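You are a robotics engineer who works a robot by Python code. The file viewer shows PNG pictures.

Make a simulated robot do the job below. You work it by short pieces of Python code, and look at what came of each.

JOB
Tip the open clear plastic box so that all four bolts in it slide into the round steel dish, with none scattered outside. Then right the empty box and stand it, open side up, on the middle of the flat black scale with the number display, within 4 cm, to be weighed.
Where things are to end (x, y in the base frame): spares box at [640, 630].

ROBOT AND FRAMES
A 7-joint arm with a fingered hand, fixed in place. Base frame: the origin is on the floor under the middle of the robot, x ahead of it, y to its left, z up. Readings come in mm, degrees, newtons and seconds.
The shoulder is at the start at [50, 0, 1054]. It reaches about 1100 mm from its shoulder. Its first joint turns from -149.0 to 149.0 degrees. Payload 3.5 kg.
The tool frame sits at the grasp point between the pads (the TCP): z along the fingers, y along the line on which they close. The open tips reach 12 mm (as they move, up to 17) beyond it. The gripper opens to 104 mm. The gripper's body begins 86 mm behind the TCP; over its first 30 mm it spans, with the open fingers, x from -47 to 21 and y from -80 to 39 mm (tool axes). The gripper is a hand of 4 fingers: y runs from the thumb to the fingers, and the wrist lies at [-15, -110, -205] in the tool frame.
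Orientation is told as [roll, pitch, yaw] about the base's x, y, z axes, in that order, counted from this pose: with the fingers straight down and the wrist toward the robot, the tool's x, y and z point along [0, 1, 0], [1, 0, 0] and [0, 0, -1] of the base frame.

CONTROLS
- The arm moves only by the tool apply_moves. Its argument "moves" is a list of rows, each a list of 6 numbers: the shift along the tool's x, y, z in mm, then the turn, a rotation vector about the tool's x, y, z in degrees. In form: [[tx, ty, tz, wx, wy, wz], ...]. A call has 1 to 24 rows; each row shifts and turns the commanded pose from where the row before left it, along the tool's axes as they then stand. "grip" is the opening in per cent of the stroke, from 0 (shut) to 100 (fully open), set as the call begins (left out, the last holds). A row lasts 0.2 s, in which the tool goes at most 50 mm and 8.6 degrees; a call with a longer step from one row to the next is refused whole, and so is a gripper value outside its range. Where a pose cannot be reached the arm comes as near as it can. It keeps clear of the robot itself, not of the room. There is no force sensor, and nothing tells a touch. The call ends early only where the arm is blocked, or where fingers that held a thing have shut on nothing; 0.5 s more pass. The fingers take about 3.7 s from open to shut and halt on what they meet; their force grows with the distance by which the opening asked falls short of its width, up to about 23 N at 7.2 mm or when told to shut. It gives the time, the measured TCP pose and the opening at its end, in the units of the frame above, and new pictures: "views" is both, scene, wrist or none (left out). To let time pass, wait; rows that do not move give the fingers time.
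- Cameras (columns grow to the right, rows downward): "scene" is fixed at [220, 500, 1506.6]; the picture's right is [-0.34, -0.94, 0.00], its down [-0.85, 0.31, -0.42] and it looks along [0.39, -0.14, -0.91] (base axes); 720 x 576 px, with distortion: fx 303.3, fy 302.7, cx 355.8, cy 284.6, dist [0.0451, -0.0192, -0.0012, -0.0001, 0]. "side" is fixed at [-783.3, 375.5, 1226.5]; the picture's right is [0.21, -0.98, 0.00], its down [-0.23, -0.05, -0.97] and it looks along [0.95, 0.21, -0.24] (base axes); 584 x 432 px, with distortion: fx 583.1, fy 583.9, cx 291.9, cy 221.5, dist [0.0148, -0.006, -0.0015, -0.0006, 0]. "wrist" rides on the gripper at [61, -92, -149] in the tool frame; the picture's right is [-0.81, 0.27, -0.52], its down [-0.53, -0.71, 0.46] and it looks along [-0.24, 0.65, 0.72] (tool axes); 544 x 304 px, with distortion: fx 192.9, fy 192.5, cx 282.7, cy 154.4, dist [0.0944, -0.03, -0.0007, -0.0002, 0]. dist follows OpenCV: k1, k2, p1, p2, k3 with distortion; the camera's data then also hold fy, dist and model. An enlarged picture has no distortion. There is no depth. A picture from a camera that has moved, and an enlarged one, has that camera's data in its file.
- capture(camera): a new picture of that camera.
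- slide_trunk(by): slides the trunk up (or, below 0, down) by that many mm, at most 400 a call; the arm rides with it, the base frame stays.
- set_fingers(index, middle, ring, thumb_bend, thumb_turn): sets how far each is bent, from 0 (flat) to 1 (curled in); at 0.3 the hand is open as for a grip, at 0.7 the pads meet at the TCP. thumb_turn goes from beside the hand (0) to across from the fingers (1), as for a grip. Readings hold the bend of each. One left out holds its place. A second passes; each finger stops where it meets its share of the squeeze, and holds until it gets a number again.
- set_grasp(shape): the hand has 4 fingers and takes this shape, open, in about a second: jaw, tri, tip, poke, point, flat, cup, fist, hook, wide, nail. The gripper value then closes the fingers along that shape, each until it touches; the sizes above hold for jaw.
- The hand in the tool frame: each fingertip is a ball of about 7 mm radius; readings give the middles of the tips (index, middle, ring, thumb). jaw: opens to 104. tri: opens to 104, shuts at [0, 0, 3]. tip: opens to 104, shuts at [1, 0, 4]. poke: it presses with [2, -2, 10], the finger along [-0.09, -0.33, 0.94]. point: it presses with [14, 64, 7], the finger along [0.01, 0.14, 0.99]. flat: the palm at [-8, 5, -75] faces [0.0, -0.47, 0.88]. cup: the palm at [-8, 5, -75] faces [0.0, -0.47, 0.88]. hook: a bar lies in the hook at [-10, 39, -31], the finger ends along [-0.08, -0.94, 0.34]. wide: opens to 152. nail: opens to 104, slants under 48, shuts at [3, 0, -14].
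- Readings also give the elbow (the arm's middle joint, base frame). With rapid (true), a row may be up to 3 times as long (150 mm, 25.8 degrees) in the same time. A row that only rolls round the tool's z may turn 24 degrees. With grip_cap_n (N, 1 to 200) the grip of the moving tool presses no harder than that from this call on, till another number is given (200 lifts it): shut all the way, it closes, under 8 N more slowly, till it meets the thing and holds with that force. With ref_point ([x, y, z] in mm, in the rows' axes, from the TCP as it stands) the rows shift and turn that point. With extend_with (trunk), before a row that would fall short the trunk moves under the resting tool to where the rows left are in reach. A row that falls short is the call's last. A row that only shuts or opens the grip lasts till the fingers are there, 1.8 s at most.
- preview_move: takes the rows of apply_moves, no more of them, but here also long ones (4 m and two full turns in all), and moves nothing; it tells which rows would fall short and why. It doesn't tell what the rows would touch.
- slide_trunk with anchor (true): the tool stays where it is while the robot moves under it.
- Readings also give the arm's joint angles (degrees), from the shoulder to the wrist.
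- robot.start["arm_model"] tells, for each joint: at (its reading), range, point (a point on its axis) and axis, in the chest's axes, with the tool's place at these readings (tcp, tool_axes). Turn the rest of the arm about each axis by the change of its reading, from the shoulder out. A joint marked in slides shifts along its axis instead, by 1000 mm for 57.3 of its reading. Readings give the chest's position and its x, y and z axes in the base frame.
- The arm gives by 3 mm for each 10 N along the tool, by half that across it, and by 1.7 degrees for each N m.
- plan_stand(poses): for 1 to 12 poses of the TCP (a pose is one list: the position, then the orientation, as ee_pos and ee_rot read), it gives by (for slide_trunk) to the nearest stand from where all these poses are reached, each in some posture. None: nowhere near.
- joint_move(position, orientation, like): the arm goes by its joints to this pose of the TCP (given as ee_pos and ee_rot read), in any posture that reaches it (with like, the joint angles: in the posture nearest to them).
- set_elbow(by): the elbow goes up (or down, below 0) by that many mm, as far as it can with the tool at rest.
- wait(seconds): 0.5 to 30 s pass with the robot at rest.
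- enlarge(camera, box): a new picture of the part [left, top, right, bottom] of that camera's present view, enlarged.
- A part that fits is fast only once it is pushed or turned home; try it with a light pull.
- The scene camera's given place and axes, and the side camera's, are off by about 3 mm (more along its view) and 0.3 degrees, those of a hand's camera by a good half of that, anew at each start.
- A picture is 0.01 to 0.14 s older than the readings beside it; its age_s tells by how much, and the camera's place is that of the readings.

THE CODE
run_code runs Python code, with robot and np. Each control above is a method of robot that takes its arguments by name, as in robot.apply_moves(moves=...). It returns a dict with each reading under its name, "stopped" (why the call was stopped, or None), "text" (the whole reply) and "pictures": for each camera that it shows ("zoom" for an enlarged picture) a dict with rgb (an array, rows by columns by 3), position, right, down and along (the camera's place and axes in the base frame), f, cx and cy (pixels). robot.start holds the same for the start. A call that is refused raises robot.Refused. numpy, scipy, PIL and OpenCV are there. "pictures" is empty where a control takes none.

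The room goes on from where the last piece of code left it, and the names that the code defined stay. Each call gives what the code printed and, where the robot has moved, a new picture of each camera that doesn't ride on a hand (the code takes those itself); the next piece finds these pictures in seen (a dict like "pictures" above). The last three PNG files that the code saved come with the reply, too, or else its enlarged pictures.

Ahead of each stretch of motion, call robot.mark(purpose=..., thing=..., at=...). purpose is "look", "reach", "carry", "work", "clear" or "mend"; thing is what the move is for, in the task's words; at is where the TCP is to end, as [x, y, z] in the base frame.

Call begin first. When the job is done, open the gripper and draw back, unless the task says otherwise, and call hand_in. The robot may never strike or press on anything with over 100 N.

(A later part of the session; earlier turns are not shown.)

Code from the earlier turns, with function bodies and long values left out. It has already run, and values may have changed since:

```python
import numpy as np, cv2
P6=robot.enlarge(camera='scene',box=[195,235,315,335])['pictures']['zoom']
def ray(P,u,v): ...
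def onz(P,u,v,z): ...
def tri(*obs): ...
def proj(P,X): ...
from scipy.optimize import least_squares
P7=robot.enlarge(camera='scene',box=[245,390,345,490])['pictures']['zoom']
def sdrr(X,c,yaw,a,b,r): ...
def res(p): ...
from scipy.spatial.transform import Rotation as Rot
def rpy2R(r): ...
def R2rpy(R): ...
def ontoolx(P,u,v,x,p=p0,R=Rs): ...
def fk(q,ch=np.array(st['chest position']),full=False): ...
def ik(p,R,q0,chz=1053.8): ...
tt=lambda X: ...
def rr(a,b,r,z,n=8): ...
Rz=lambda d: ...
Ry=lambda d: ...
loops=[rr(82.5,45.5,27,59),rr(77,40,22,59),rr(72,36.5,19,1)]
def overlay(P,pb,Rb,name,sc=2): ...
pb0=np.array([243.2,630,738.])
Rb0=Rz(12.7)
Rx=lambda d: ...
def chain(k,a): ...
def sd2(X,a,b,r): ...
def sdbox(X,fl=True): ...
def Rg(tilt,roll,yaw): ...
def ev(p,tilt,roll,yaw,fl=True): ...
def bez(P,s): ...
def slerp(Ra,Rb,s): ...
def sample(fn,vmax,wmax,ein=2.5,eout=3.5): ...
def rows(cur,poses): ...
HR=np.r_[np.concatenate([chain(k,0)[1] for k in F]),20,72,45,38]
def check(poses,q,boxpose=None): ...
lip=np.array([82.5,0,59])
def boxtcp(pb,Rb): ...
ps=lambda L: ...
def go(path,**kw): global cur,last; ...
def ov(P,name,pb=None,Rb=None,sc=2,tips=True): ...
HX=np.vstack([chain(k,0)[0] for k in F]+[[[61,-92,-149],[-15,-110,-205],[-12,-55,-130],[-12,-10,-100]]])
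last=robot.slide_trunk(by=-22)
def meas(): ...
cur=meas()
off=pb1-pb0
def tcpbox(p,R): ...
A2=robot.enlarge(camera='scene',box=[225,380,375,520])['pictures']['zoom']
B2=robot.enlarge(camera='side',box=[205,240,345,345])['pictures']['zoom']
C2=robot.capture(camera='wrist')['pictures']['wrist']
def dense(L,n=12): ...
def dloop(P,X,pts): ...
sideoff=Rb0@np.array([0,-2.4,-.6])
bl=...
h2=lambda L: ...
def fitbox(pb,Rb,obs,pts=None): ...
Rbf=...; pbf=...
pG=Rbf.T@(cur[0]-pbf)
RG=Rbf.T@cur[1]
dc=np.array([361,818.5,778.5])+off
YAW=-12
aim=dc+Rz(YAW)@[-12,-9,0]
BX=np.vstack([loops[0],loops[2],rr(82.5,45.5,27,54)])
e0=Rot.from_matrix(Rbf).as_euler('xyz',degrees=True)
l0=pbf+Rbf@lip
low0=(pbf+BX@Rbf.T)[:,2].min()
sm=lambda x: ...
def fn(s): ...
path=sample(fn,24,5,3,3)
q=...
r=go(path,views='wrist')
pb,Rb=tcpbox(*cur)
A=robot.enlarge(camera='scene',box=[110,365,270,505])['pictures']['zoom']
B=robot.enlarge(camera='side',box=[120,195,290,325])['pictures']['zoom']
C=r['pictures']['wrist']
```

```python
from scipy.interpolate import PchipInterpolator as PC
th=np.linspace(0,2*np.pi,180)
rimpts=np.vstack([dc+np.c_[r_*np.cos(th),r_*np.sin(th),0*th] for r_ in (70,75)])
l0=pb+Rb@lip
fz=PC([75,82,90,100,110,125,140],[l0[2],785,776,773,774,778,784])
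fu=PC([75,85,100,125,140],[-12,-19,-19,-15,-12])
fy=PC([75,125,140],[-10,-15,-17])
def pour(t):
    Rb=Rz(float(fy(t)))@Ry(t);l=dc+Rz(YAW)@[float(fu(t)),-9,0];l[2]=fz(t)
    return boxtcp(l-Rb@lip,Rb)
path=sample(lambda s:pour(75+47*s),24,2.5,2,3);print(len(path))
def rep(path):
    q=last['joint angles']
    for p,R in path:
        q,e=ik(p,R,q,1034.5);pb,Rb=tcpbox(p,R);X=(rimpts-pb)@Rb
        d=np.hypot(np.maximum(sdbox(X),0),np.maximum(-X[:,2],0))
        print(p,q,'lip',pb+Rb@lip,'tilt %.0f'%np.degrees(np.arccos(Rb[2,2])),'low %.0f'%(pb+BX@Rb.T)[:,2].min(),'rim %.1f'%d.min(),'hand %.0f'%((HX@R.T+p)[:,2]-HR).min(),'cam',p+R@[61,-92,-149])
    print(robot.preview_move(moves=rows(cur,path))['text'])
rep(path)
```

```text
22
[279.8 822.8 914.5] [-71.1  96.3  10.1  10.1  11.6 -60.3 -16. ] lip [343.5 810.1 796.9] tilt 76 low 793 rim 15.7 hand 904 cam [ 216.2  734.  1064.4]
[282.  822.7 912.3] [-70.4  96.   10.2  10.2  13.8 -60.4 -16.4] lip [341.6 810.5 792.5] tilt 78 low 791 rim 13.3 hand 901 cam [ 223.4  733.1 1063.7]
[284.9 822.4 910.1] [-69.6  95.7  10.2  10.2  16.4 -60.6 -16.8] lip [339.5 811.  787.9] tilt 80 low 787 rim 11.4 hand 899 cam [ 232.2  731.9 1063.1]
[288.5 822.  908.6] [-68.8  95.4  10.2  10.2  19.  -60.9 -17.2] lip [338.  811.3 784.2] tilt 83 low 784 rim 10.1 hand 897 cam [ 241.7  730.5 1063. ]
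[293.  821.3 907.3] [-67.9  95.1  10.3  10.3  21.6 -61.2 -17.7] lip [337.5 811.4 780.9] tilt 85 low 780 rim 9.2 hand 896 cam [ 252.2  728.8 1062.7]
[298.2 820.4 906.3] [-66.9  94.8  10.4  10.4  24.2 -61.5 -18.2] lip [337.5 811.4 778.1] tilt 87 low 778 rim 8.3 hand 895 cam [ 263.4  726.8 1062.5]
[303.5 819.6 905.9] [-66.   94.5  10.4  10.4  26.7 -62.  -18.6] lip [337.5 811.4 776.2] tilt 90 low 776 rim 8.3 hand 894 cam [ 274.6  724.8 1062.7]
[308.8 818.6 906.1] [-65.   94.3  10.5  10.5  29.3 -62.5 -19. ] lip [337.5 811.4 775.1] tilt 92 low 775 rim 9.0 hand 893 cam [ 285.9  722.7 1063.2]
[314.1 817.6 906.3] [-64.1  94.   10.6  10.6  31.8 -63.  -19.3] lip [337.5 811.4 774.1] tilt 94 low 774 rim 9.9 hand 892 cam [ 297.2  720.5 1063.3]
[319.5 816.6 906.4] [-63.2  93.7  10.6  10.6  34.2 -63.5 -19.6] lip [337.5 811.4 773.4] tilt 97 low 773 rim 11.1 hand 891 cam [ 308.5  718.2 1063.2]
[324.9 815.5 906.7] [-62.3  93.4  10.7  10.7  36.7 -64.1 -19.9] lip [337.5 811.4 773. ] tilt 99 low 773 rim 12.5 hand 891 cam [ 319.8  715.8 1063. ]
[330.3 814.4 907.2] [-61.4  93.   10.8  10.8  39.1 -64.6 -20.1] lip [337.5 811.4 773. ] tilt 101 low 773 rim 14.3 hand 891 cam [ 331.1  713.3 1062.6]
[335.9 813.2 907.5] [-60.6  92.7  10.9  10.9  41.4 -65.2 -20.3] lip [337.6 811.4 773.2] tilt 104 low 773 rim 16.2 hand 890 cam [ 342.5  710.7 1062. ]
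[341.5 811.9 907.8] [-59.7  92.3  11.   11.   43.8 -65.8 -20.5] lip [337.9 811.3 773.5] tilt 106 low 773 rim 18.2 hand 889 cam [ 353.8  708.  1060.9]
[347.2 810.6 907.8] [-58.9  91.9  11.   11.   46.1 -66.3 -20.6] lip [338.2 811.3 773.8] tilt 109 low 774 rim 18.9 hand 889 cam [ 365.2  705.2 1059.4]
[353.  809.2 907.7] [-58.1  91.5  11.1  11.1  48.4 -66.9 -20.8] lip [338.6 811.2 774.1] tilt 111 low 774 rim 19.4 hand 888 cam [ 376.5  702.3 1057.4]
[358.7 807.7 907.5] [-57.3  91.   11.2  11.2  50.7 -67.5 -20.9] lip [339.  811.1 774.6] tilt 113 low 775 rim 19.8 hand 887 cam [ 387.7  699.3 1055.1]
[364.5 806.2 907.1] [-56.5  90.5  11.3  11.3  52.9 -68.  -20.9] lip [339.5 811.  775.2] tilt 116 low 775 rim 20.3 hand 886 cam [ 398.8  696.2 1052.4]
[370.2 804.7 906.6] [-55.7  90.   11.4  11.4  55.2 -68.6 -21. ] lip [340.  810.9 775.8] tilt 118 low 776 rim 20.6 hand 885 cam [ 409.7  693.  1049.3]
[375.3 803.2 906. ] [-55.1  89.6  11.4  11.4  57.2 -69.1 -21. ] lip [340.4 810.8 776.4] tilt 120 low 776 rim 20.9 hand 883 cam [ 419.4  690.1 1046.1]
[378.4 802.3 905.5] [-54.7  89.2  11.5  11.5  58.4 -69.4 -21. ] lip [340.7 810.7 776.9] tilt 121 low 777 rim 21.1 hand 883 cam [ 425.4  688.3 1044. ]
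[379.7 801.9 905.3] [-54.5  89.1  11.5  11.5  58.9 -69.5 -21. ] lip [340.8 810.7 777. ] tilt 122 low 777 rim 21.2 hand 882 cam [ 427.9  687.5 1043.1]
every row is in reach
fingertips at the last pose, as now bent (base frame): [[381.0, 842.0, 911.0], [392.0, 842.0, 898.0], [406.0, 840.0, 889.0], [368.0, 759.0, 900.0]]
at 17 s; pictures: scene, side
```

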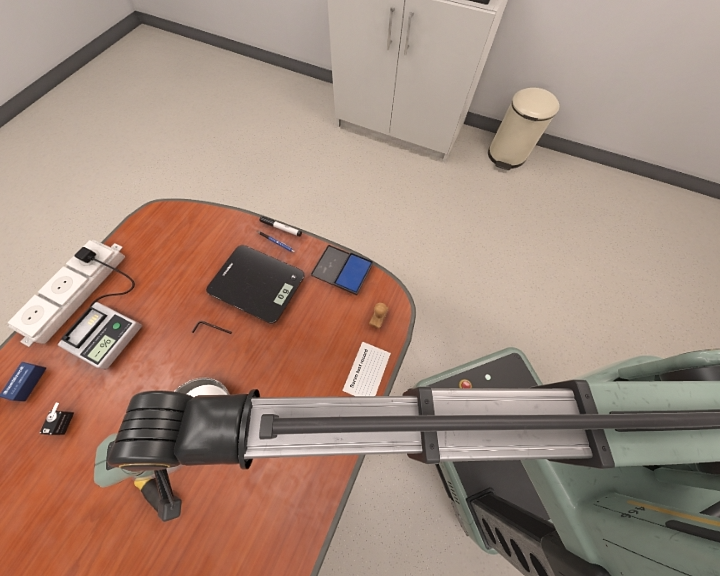

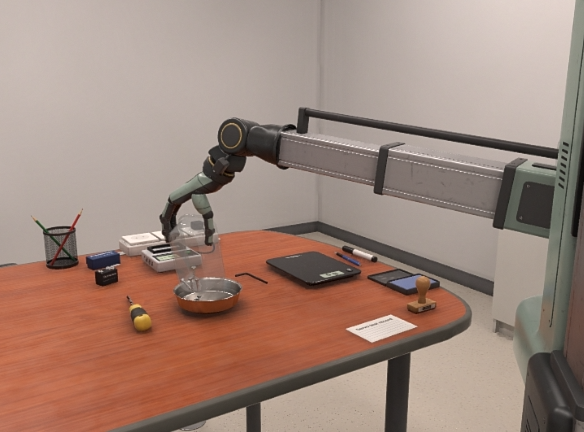

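```python
robot.mark(purpose='work',thing='tip the four bolts from the box into the steel dish',at=[float(x) for x in path[-1][0]])
r=go(path,views='wrist')
pb,Rb=tcpbox(*cur)
A=robot.enlarge(camera='scene',box=[120,350,260,475])['pictures']['zoom']
B=robot.enlarge(camera='side',box=[140,205,290,325])['pictures']['zoom']
C=r['pictures']['wrist']
ov(A,'a.png',pb-off,Rb);ov(B,'b.png',pb-off+sideoff,Rb);ov(C,'c.png',pb,Rb,sc=3)
```

```text
clock: 22.4
ee_pos: [377.9, 801.3, 906.6]
ee_rot: [47.8, -4.4, 78.6]
grip_width: 69.7
shape: jaw
bend: [0.44, 0.43, 0.44, 0.43, 0.99]
fingertips: [[5.5, 40.9, 3.5], [-11.0, 42.2, 4.2], [-27.3, 43.0, -0.3], [0.1, -44.3, 2.6]]
joint angles: [-54.4, 89.3, 11.4, 11.4, 59.0, -69.6, -20.9]
elbow: [458.8, 569.0, 1024.8]
joints allow a turn about the tool's z of: [90.0, -50.0]
trunk travel left (down, up): [-517.0, 193.0]
chest position: [-1.7, 1.4, 1033.4]
chest axes: [[1.0, 0.0, 0.0004], [0.0, 1.0, -0.0015], [-0.0004, 0.0015, 1.0]]
cmd [379.7 801.9 905.3] [48.  -4.3 78.6] None
at 22 s; pictures: scene, side, a.png, b.png, c.png
```

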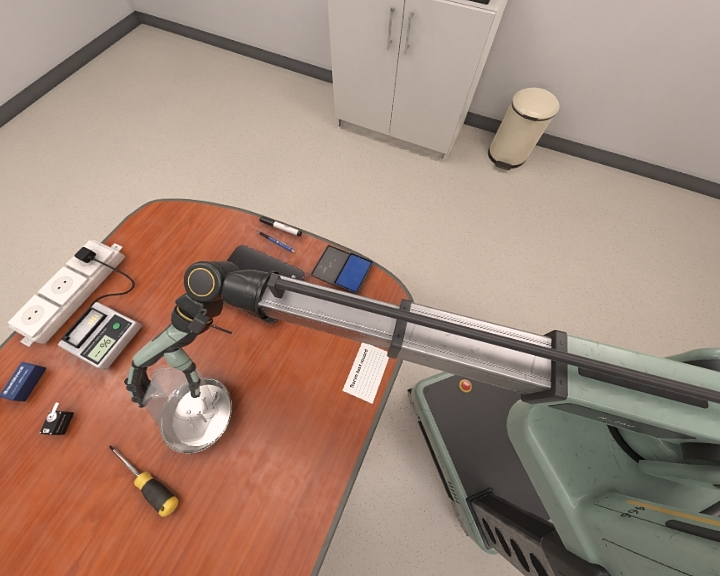

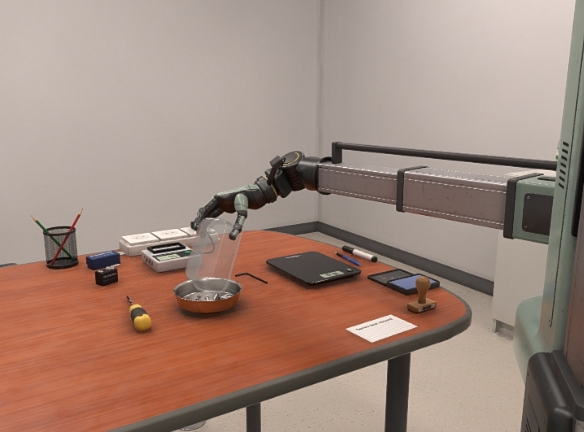

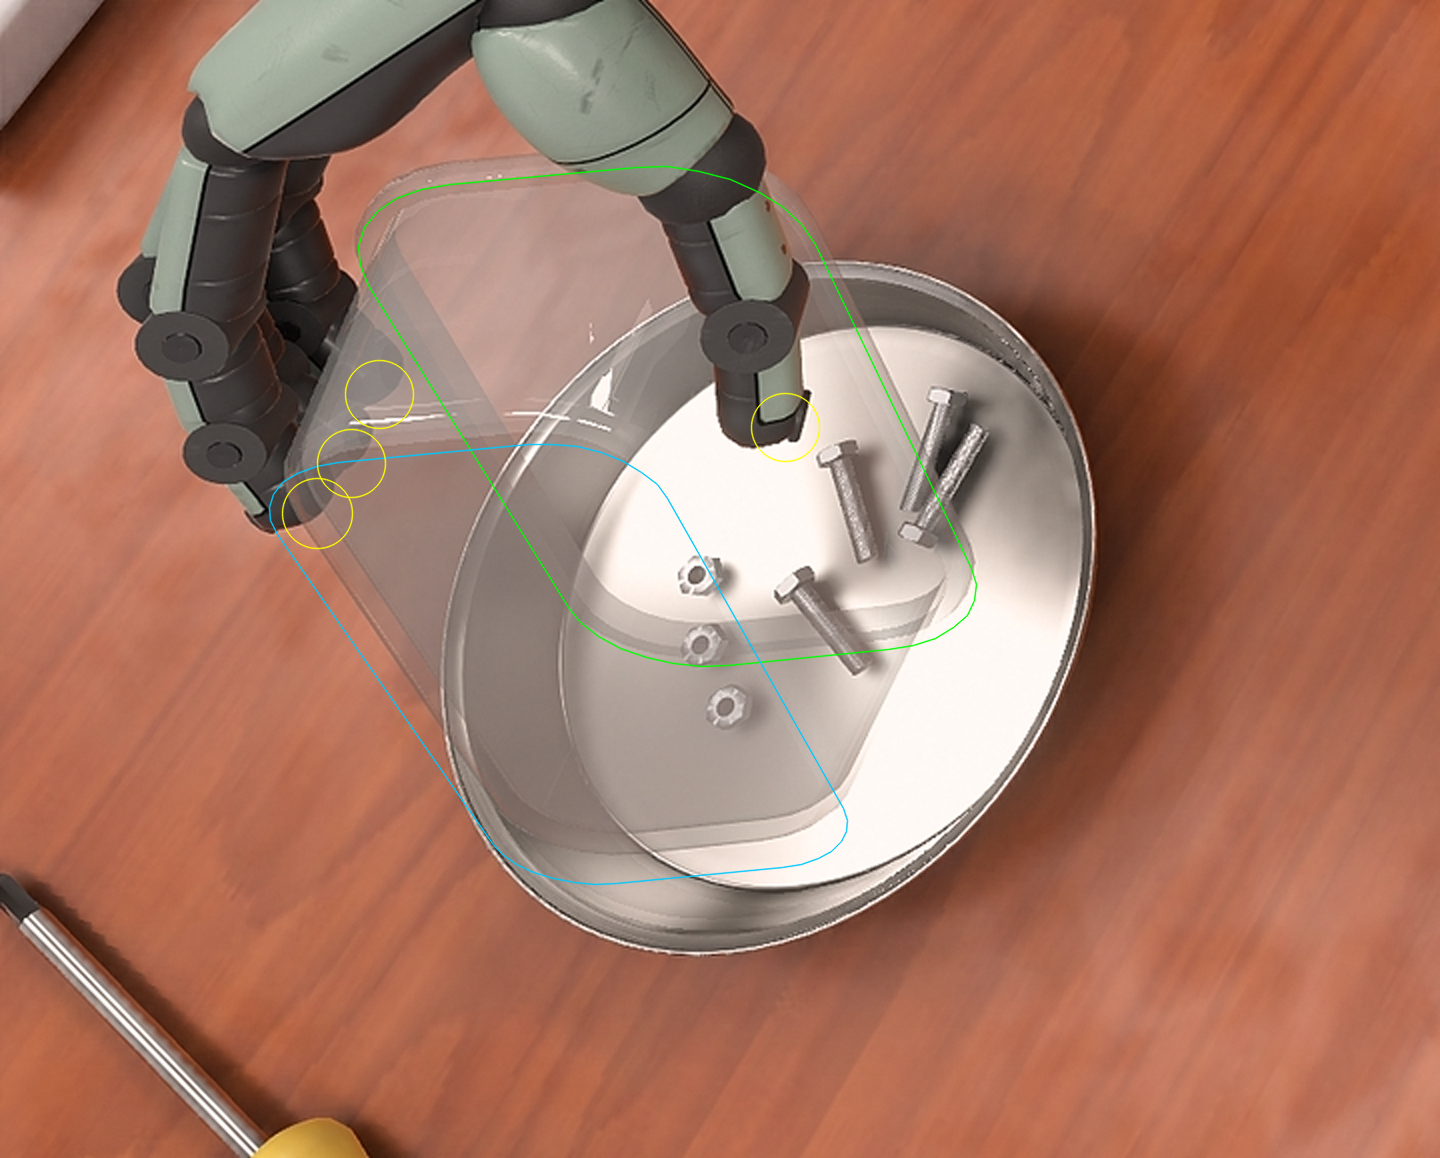

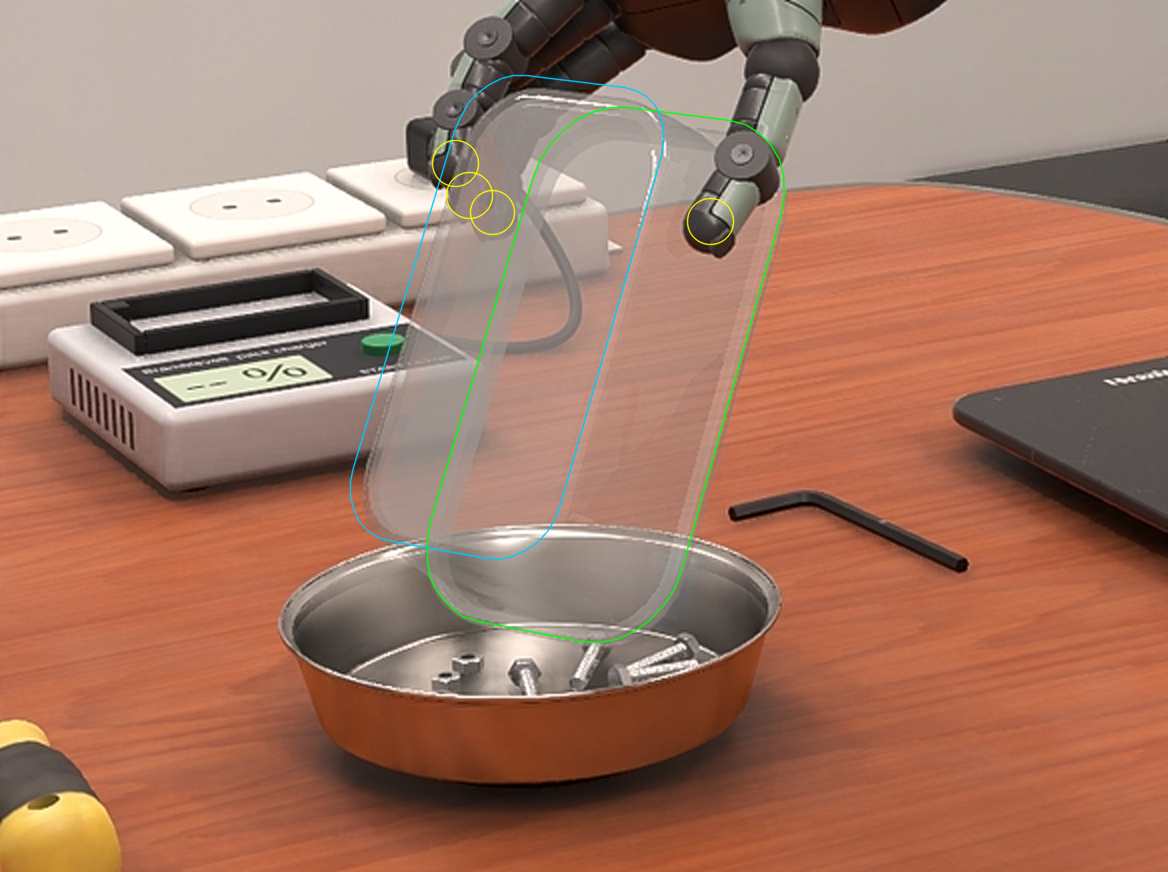

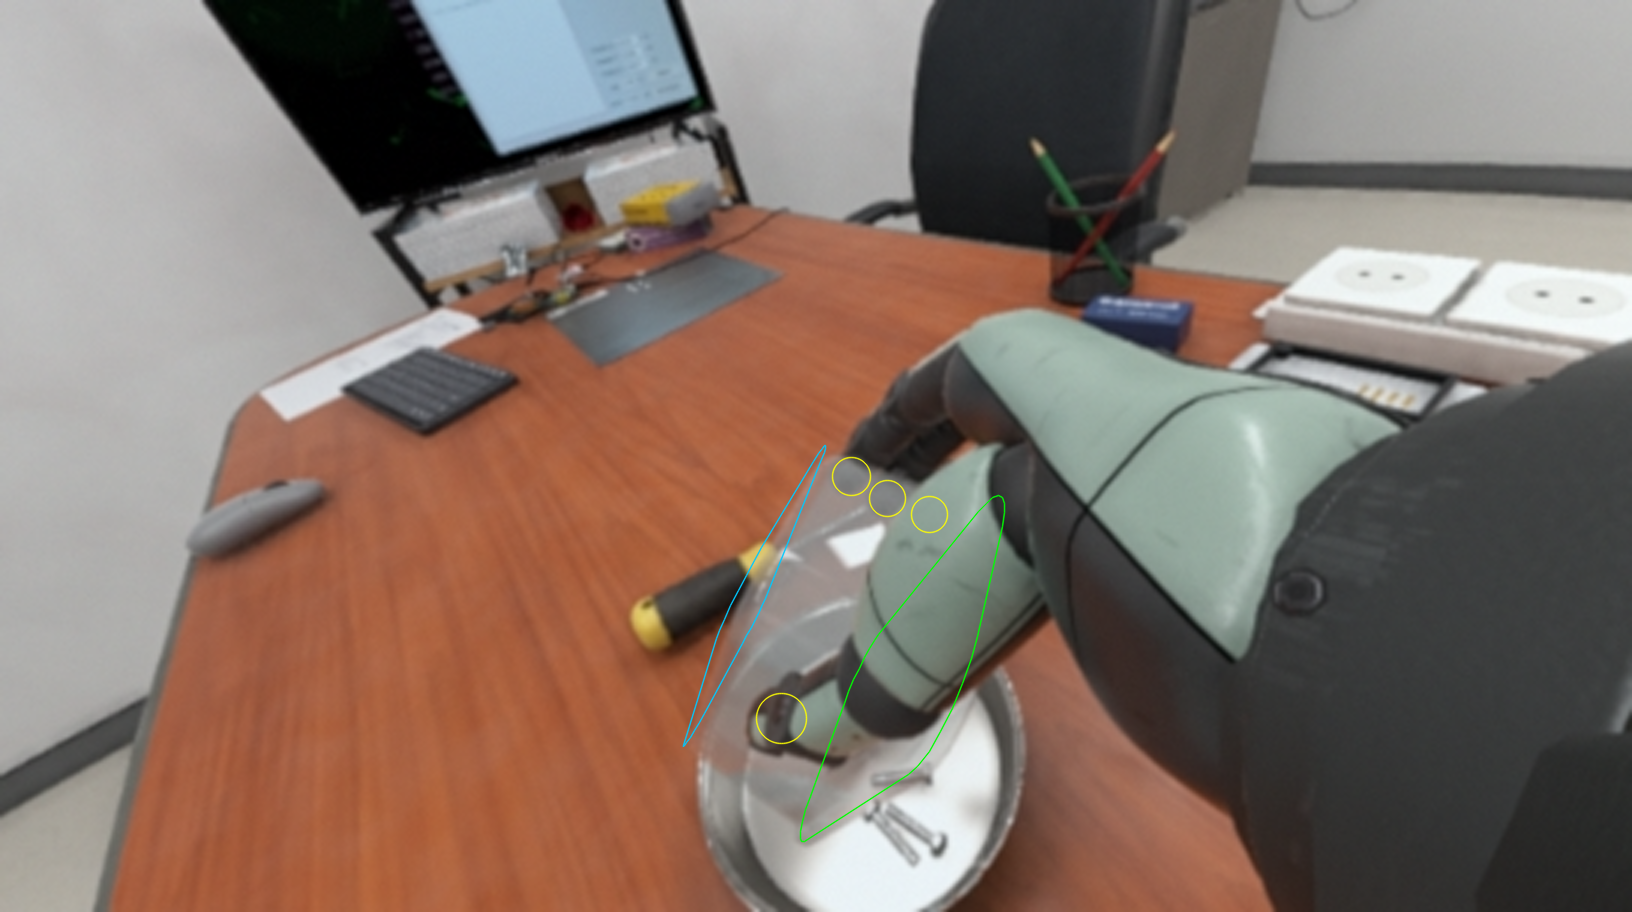

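```python
sc=np.array([646.3,634.5,754.5])+off
PY=-15
e=boxtcp(sc+[0,0,18],Rz(PY));c0=cur
def fn(s):
    return bez([c0[0],c0[0]+[0,-10,75],e[0]+[-25,18,110],e[0]],s),slerp(c0[1],e[1],float(np.interp(s,[0,.08,.2,.85,.95,1],[0,.025,.13,.93,.99,1])))
path=sample(fn,30,8,2.5,3);print(len(path),sc)
rep(path)
```

```text
20 [643.2 632.3 753. ]
[380.4 800.4 912.8] [-54.6  89.9  11.4  11.4  57.5 -69.6 -20.6] lip [344.5 808.4 783.6] tilt 121 low 784 rim 24.5 hand 890 cam [ 425.4  686.8 1052.3]
[385.7 795.2 924.2] [-54.7  91.6  11.3  11.3  53.4 -69.7 -20.4] lip [359.3 800.6 792.5] tilt 116 low 793 rim 28.2 hand 903 cam [ 420.2  684.3 1068.8]
[395.6 787.  931.6] [-55.1  93.6  11.1  11.1  46.5 -69.2 -20.9] lip [386.1 788.  797.6] tilt 109 low 798 rim 24.6 hand 912 cam [ 411.3  681.2 1083. ]
[406.5 778.7 934.8] [-55.5  95.1  11.   11.   39.7 -68.5 -21.8] lip [414.  775.2 800.7] tilt 101 low 801 rim 23.7 hand 918 cam [ 402.7  678.  1090.5]
[417.8 770.3 935.7] [-56.1  96.2  10.8  10.8  33.  -67.5 -22.7] lip [442.3 762.3 803.8] tilt 94 low 804 rim 31.5 hand 922 cam [ 394.1  674.9 1092.9]
[430.5 761.2 934.7] [-56.7  97.   10.5  10.5  26.3 -66.2 -23.8] lip [471.3 748.9 807.3] tilt 86 low 807 rim 36.9 hand 923 cam [ 386.9  671.  1090.8]
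[444.  751.6 932.2] [-57.3  97.4  10.3  10.3  19.7 -64.5 -24.9] lip [500.4 735.1 811.4] tilt 79 low 810 rim 42.3 hand 921 cam [ 381.2  666.5 1084.5]
[458.3 741.5 928.1] [-57.9  97.5  10.1  10.1  13.1 -62.6 -26. ] lip [529.1 721.2 815.8] tilt 72 low 807 rim 65.0 hand 918 cam [ 376.9  661.4 1074.2]
[473.  731.3 922.7] [-58.4  97.2   9.8   9.8   6.6 -60.2 -26.8] lip [556.9 707.5 820.6] tilt 64 low 805 rim 91.7 hand 911 cam [ 374.1  655.8 1060.2]
[487.8 721.1 916. ] [-58.9  96.6   9.5   9.5  -0.1 -57.6 -27.3] lip [583.5 694.1 825.6] tilt 57 low 803 rim 115.1 hand 903 cam [ 372.8  649.9 1042.8]
[502.6 710.9 908.1] [-59.4  95.5   9.3   9.3  -7.  -54.5 -27.4] lip [608.5 681.3 830.9] tilt 50 low 801 rim 131.8 hand 894 cam [ 372.9  643.6 1022.3]
[517.2 701.  899. ] [-59.9  94.2   9.    9.  -14.3 -51.3 -26.8] lip [631.5 669.  836.1] tilt 43 low 801 rim 140.9 hand 883 cam [374.5 637.1 998.8]
[531.3 691.3 888.9] [-60.3  92.4   8.8   8.8 -22.2 -47.8 -25.3] lip [652.3 657.6 841.3] tilt 35 low 800 rim 144.0 hand 872 cam [377.5 630.4 972.8]
[544.7 682.2 877.7] [-60.6  90.3   8.5   8.5 -31.  -44.4 -22.6] lip [670.6 647.1 846.3] tilt 28 low 800 rim 147.3 hand 860 cam [381.8 623.7 944.4]
[557.3 673.6 865.6] [-60.9  87.9   8.4   8.4 -41.  -41.2 -18.5] lip [686.  637.8 850.8] tilt 21 low 800 rim 152.7 hand 848 cam [387.4 617.  913.8]
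[568.8 665.8 852.6] [-61.1  85.1   8.3   8.3 -52.5 -38.6 -12.7] lip [698.3 629.7 854.7] tilt 14 low 801 rim 160.1 hand 834 cam [394.2 610.5 881.5]
[580.2 658.  836.9] [-61.1  82.1   8.3   8.3 -64.5 -36.8  -5.6] lip [708.4 622.3 854.7] tilt 7 low 798 rim 169.9 hand 818 cam [403.3 603.4 847.5]
[590.9 650.7 816.7] [-60.6  79.2   8.4   8.4 -74.7 -35.7   1.2] lip [717.3 615.4 845.6] tilt 2 low 788 rim 181.1 hand 794 cam [413.7 596.1 814. ]
[596.1 647.  802.2] [-60.3  77.5   8.4   8.4 -79.4 -35.2   4.8] lip [721.5 612.  835.3] tilt 0 low 777 rim 185.5 hand 775 cam [419.1 592.5 794.5]
[597.8 645.9 795.8] [-60.2  76.8   8.5   8.5 -81.  -35.1   6.1] lip [722.9 610.9 830. ] tilt 0 low 772 rim 185.3 hand 767 cam [420.8 591.3 786.9]
every row is in reach
fingertips at the last pose, as now bent (base frame): [[608.0, 683.0, 786.0], [613.0, 685.0, 802.0], [614.0, 686.0, 819.0], [590.0, 601.0, 799.0]]
at 22 s; pictures: scene, side
```

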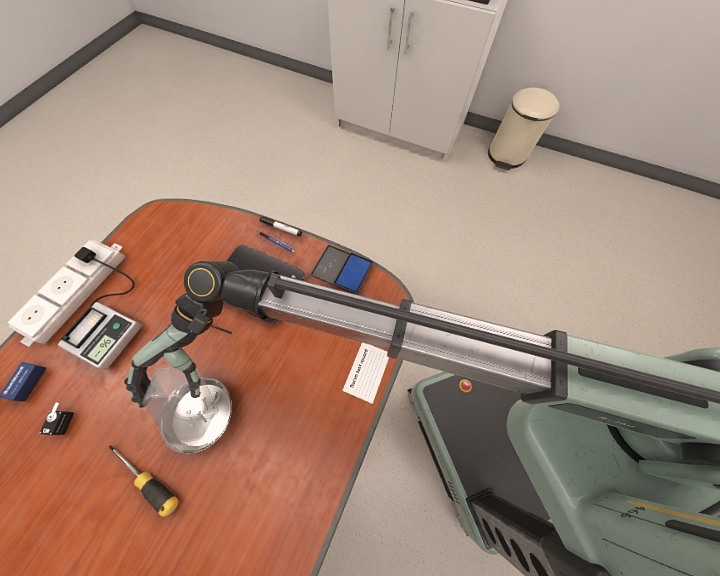

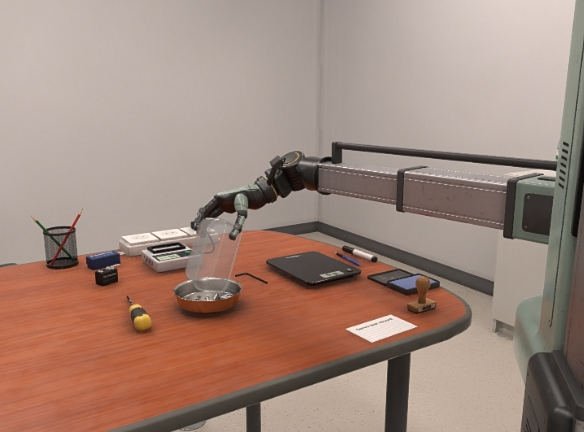

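```python
robot.mark(purpose='carry',thing='empty plastic box, onto the middle of the black scale',at=[float(x) for x in path[-1][0]-[0,0,18]])
r=go(path,views='wrist')
pb,Rb=tcpbox(*cur)
A=robot.enlarge(camera='scene',box=[185,225,325,345])['pictures']['zoom']
B=robot.enlarge(camera='side',box=[245,205,385,315])['pictures']['zoom']
C=r['pictures']['wrist']
ov(A,'a.png',pb-off,Rb);ov(B,'b.png',pb-off+sideoff,Rb);ov(C,'c.png',pb,Rb,sc=3)
```

```text
clock: 27.8
ee_pos: [596.9, 643.9, 795.6]
ee_rot: [-73.7, 4.8, 77.1]
grip_width: 68.3
shape: jaw
bend: [0.44, 0.43, 0.44, 0.45, 0.99]
fingertips: [[5.5, 40.9, 3.5], [-11.0, 42.2, 4.2], [-27.3, 43.0, -0.3], [0.1, -44.3, 2.6]]
joint angles: [-60.2, 77.0, 8.4, 8.4, -80.7, -34.9, 6.1]
elbow: [338.2, 502.9, 900.3]
joints allow a turn about the tool's z of: [130.0, -120.0]
trunk travel left (down, up): [-517.0, 193.0]
chest position: [-1.8, 1.2, 1033.4]
chest axes: [[1.0, 0.0, 0.0006], [0.0, 1.0, -0.0014], [-0.0006, 0.0014, 1.0]]
cmd [597.8 645.9 795.8] [-73.8   5.   76.9] None
at 28 s; pictures: scene, side, a.png, b.png, c.png
```

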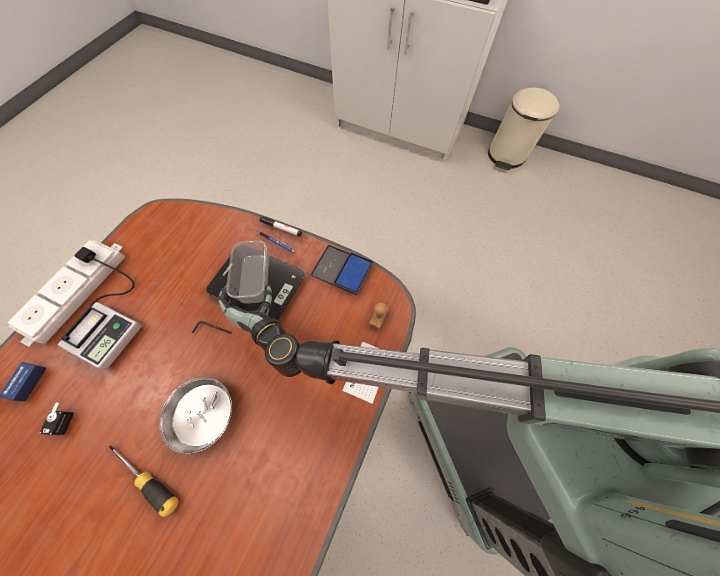

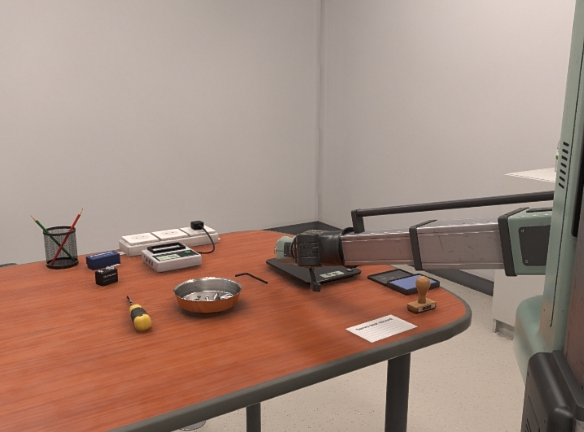

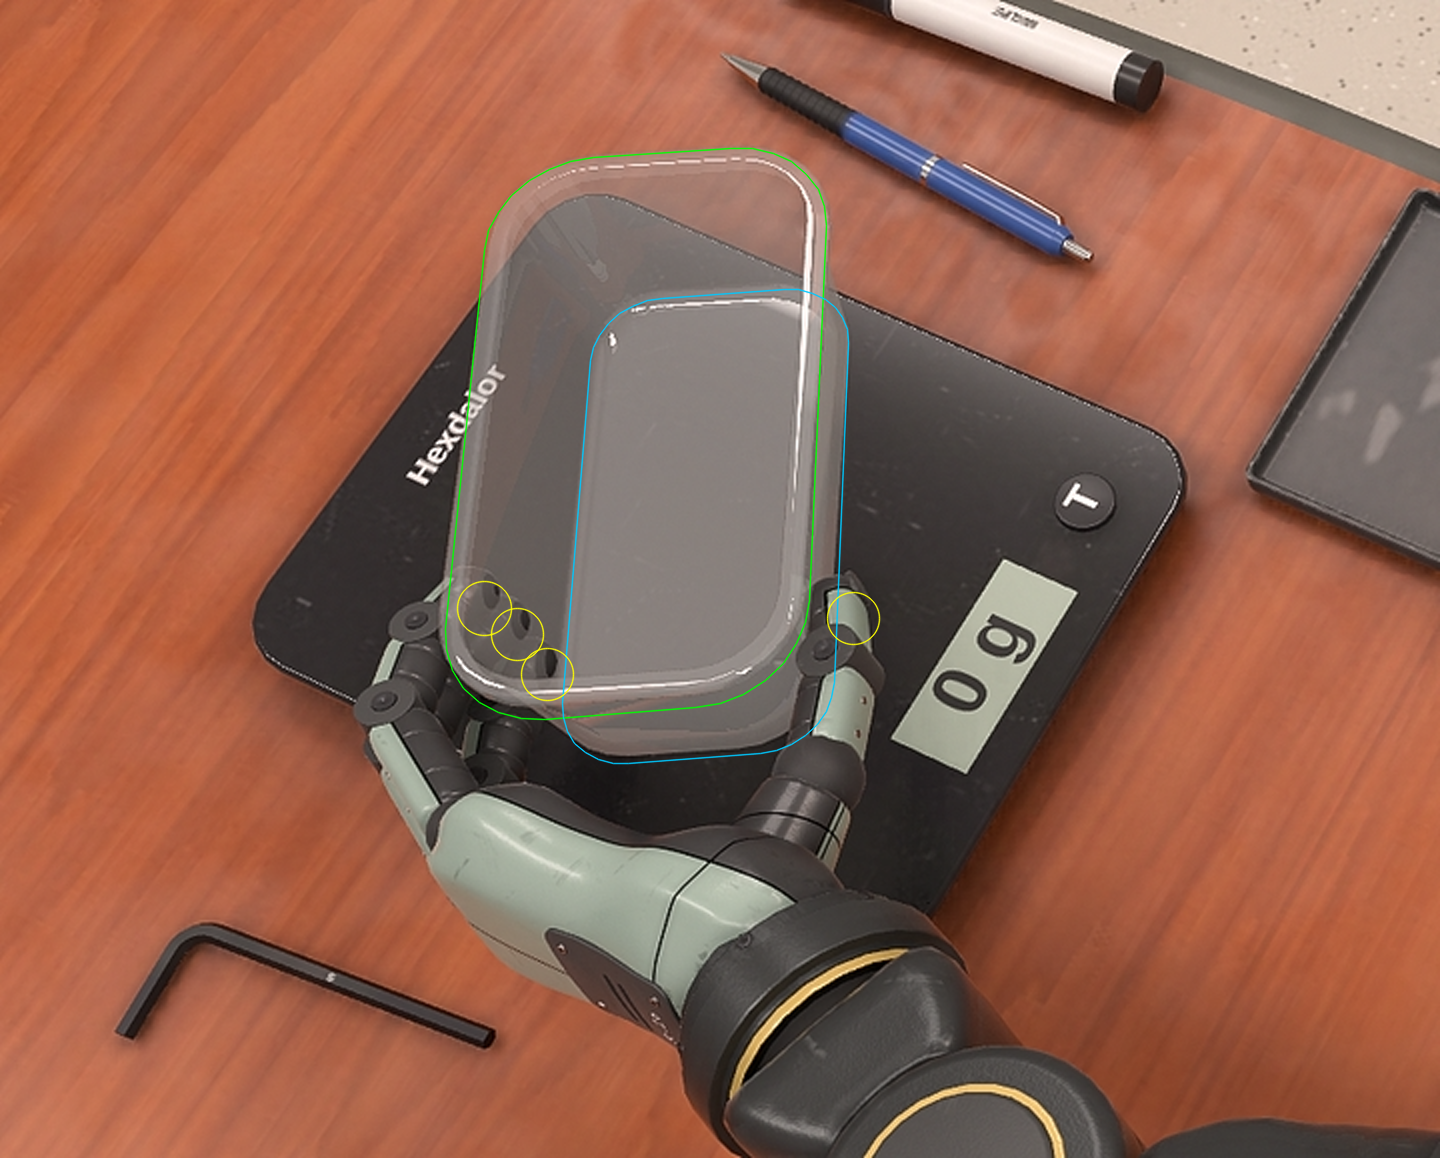

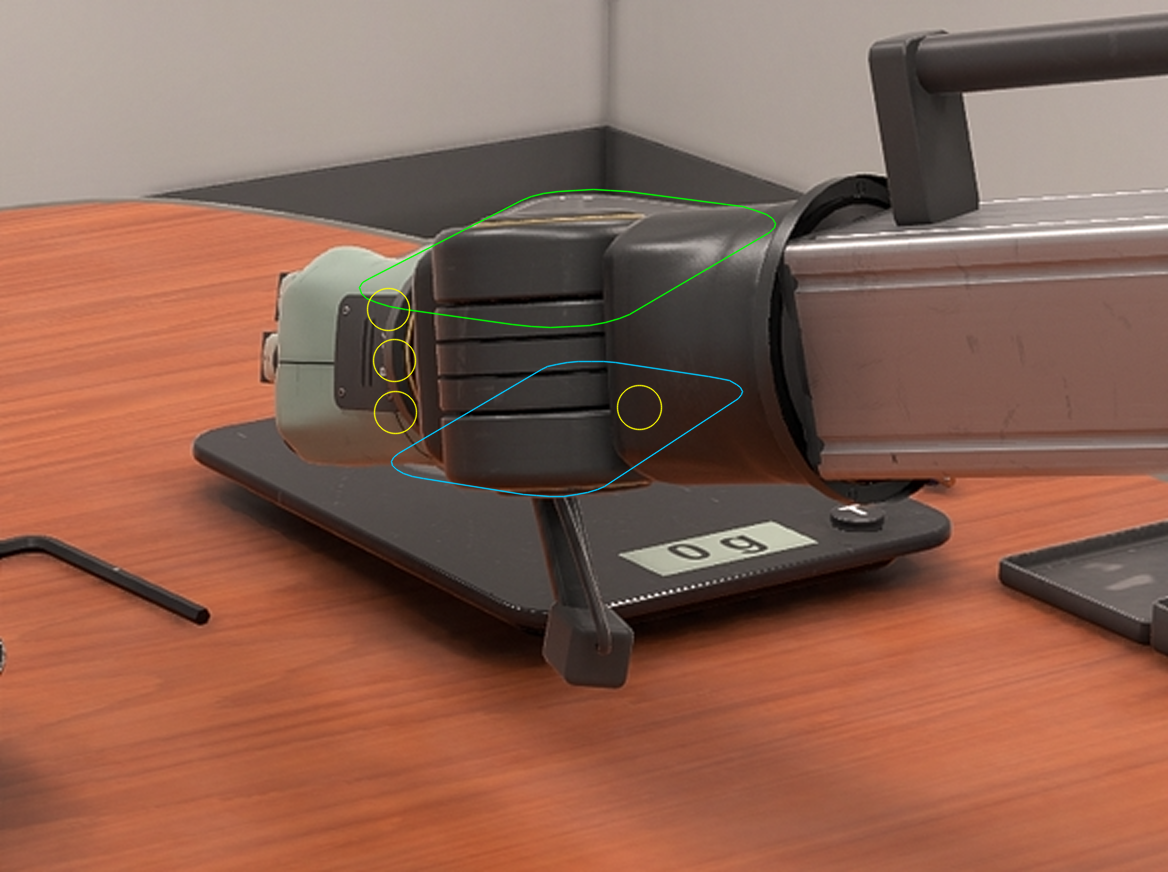

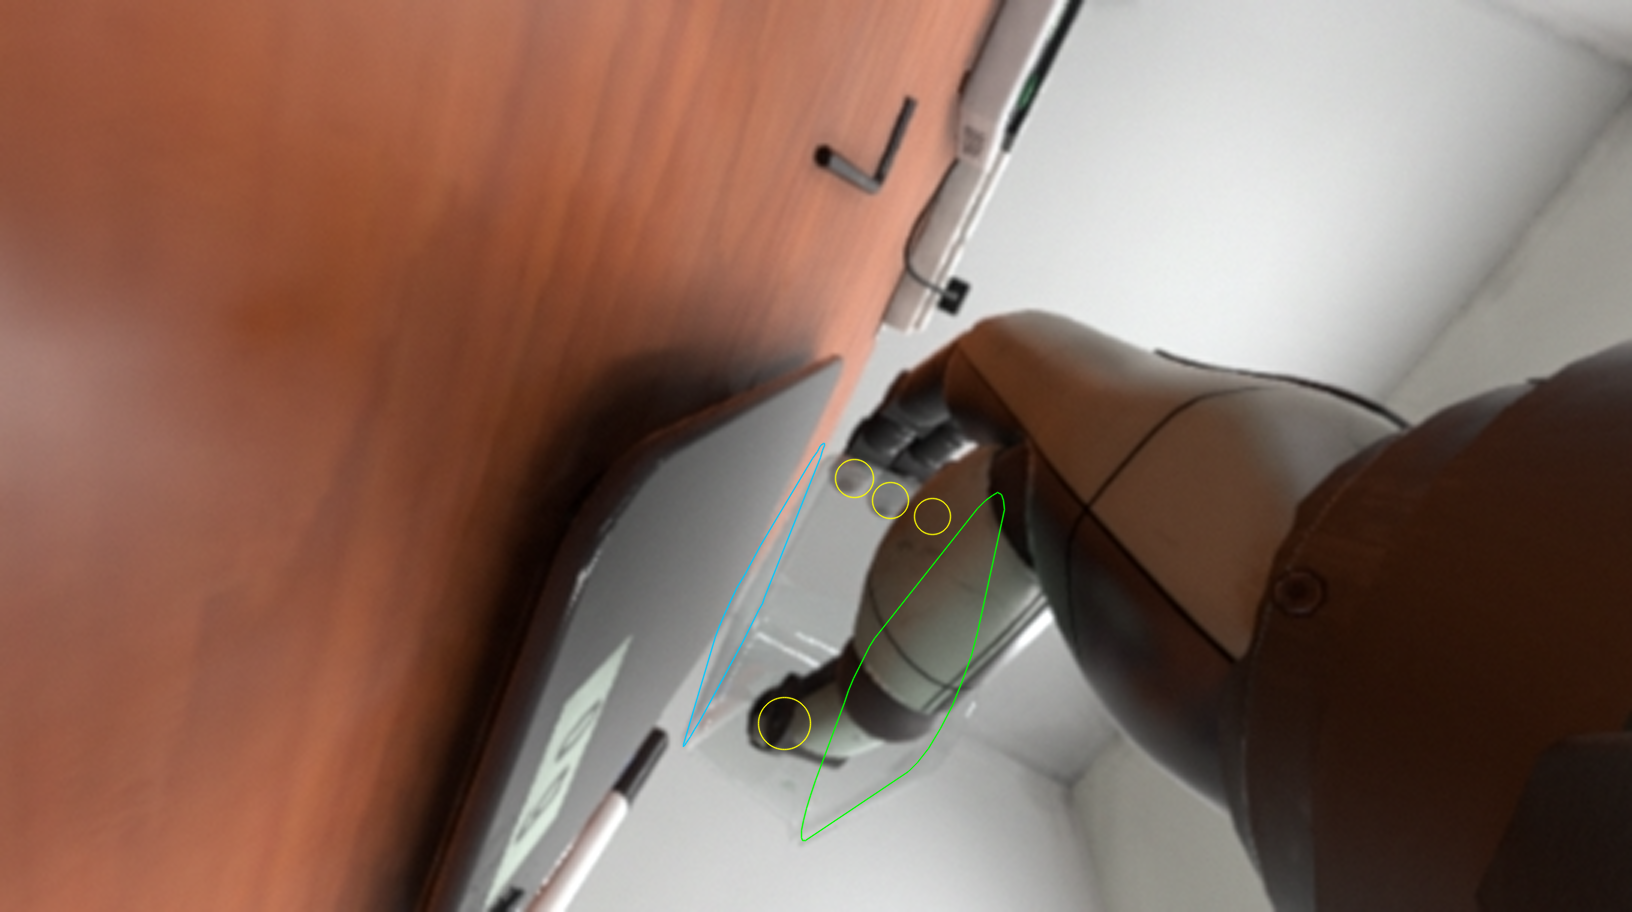

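```python
h3=lambda u,v:((u+.5)/3-.5,(v+.5)/3-.5)
print(tri((P6,464,386),(C,*h3(633,635))),tri((P6,509,406),(C,*h3(567,703))),tri((P6,224,566),(C,*h3(822,156))))
o,d=ray(B,600/2,688/2);print('camera low',o+d*(410-o[0])/d[0])
pbf,Rbf=fitbox(pb,Rb,[(A,-off,0,h2([(660,150),(760,148),(828,215),(820,400),(806,600),(770,685),(650,702),(530,706),(448,640),(465,420),(487,230),(540,170)])),(A,-off,2,h2([(848,350),(842,520),(740,748),(620,756)])),(B,-off+sideoff,0,h2([(580,194),(680,201),(510,209)]))])
print(pbf,Rot.from_matrix(Rbf).as_euler('xyz',degrees=True),(pbf+loops[2]@Rbf.T)[3::8,2])
```

```text
(array([572.2, 602.9, 755.8]), [np.float64(1.4718820708072045), np.float64(1.471882070807147)]) (array([555.5, 585.8, 755.5]), [np.float64(1.610165740427904), np.float64(1.610165740427906)]) (array([531. , 728.5, 739.2]), [np.float64(0.7267508664009031), np.float64(0.7267508664010167)])
camera low [410.  580.7 772.3]
delta [ 2.9  0.4 -2.3  0.9 -0.1 -0.2] rms 0.73
[646.1 632.7 768.7] [  0.9  -0.1 -15.2] [770.3 770.1 769.2 769.4]
at 28 s; pictures: none, as the robot has not moved
```

```python
c0=cur
path=sample(lambda s:(c0[0]+s*np.array([-1,0,-16.5]),c0[1]),6,4,1.5,3)
r=go(path,views='wrist')
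pb,Rb=tcpbox(*cur)
A=robot.enlarge(camera='scene',box=[185,225,325,345])['pictures']['zoom']
C=r['pictures']['wrist']
ov(A,'a.png',pb-off,Rb);ov(C,'c.png',sc=3,tips=False)
```

```text
clock: 29.1
ee_pos: [596.8, 644.5, 781.5]
ee_rot: [-73.8, 4.8, 77.1]
grip_width: 68.3
shape: jaw
bend: [0.43, 0.43, 0.44, 0.45, 0.99]
fingertips: [[5.5, 40.9, 3.5], [-11.0, 42.2, 4.2], [-27.3, 43.0, -0.3], [0.1, -44.3, 2.6]]
joint angles: [-60.2, 75.7, 8.5, 8.5, -82.7, -34.7, 8.4]
elbow: [335.9, 497.6, 887.4]
joints allow a turn about the tool's z of: [60.0, -120.0]
trunk travel left (down, up): [-517.0, 193.0]
chest position: [-1.8, 1.2, 1033.4]
chest axes: [[1.0, 0.0, 0.0005], [0.0, 1.0, -0.0014], [-0.0005, 0.0014, 1.0]]
cmd [596.8 645.9 779.3] [-73.8   5.   76.9] None
at 29 s; pictures: scene, side, a.png, c.png
```

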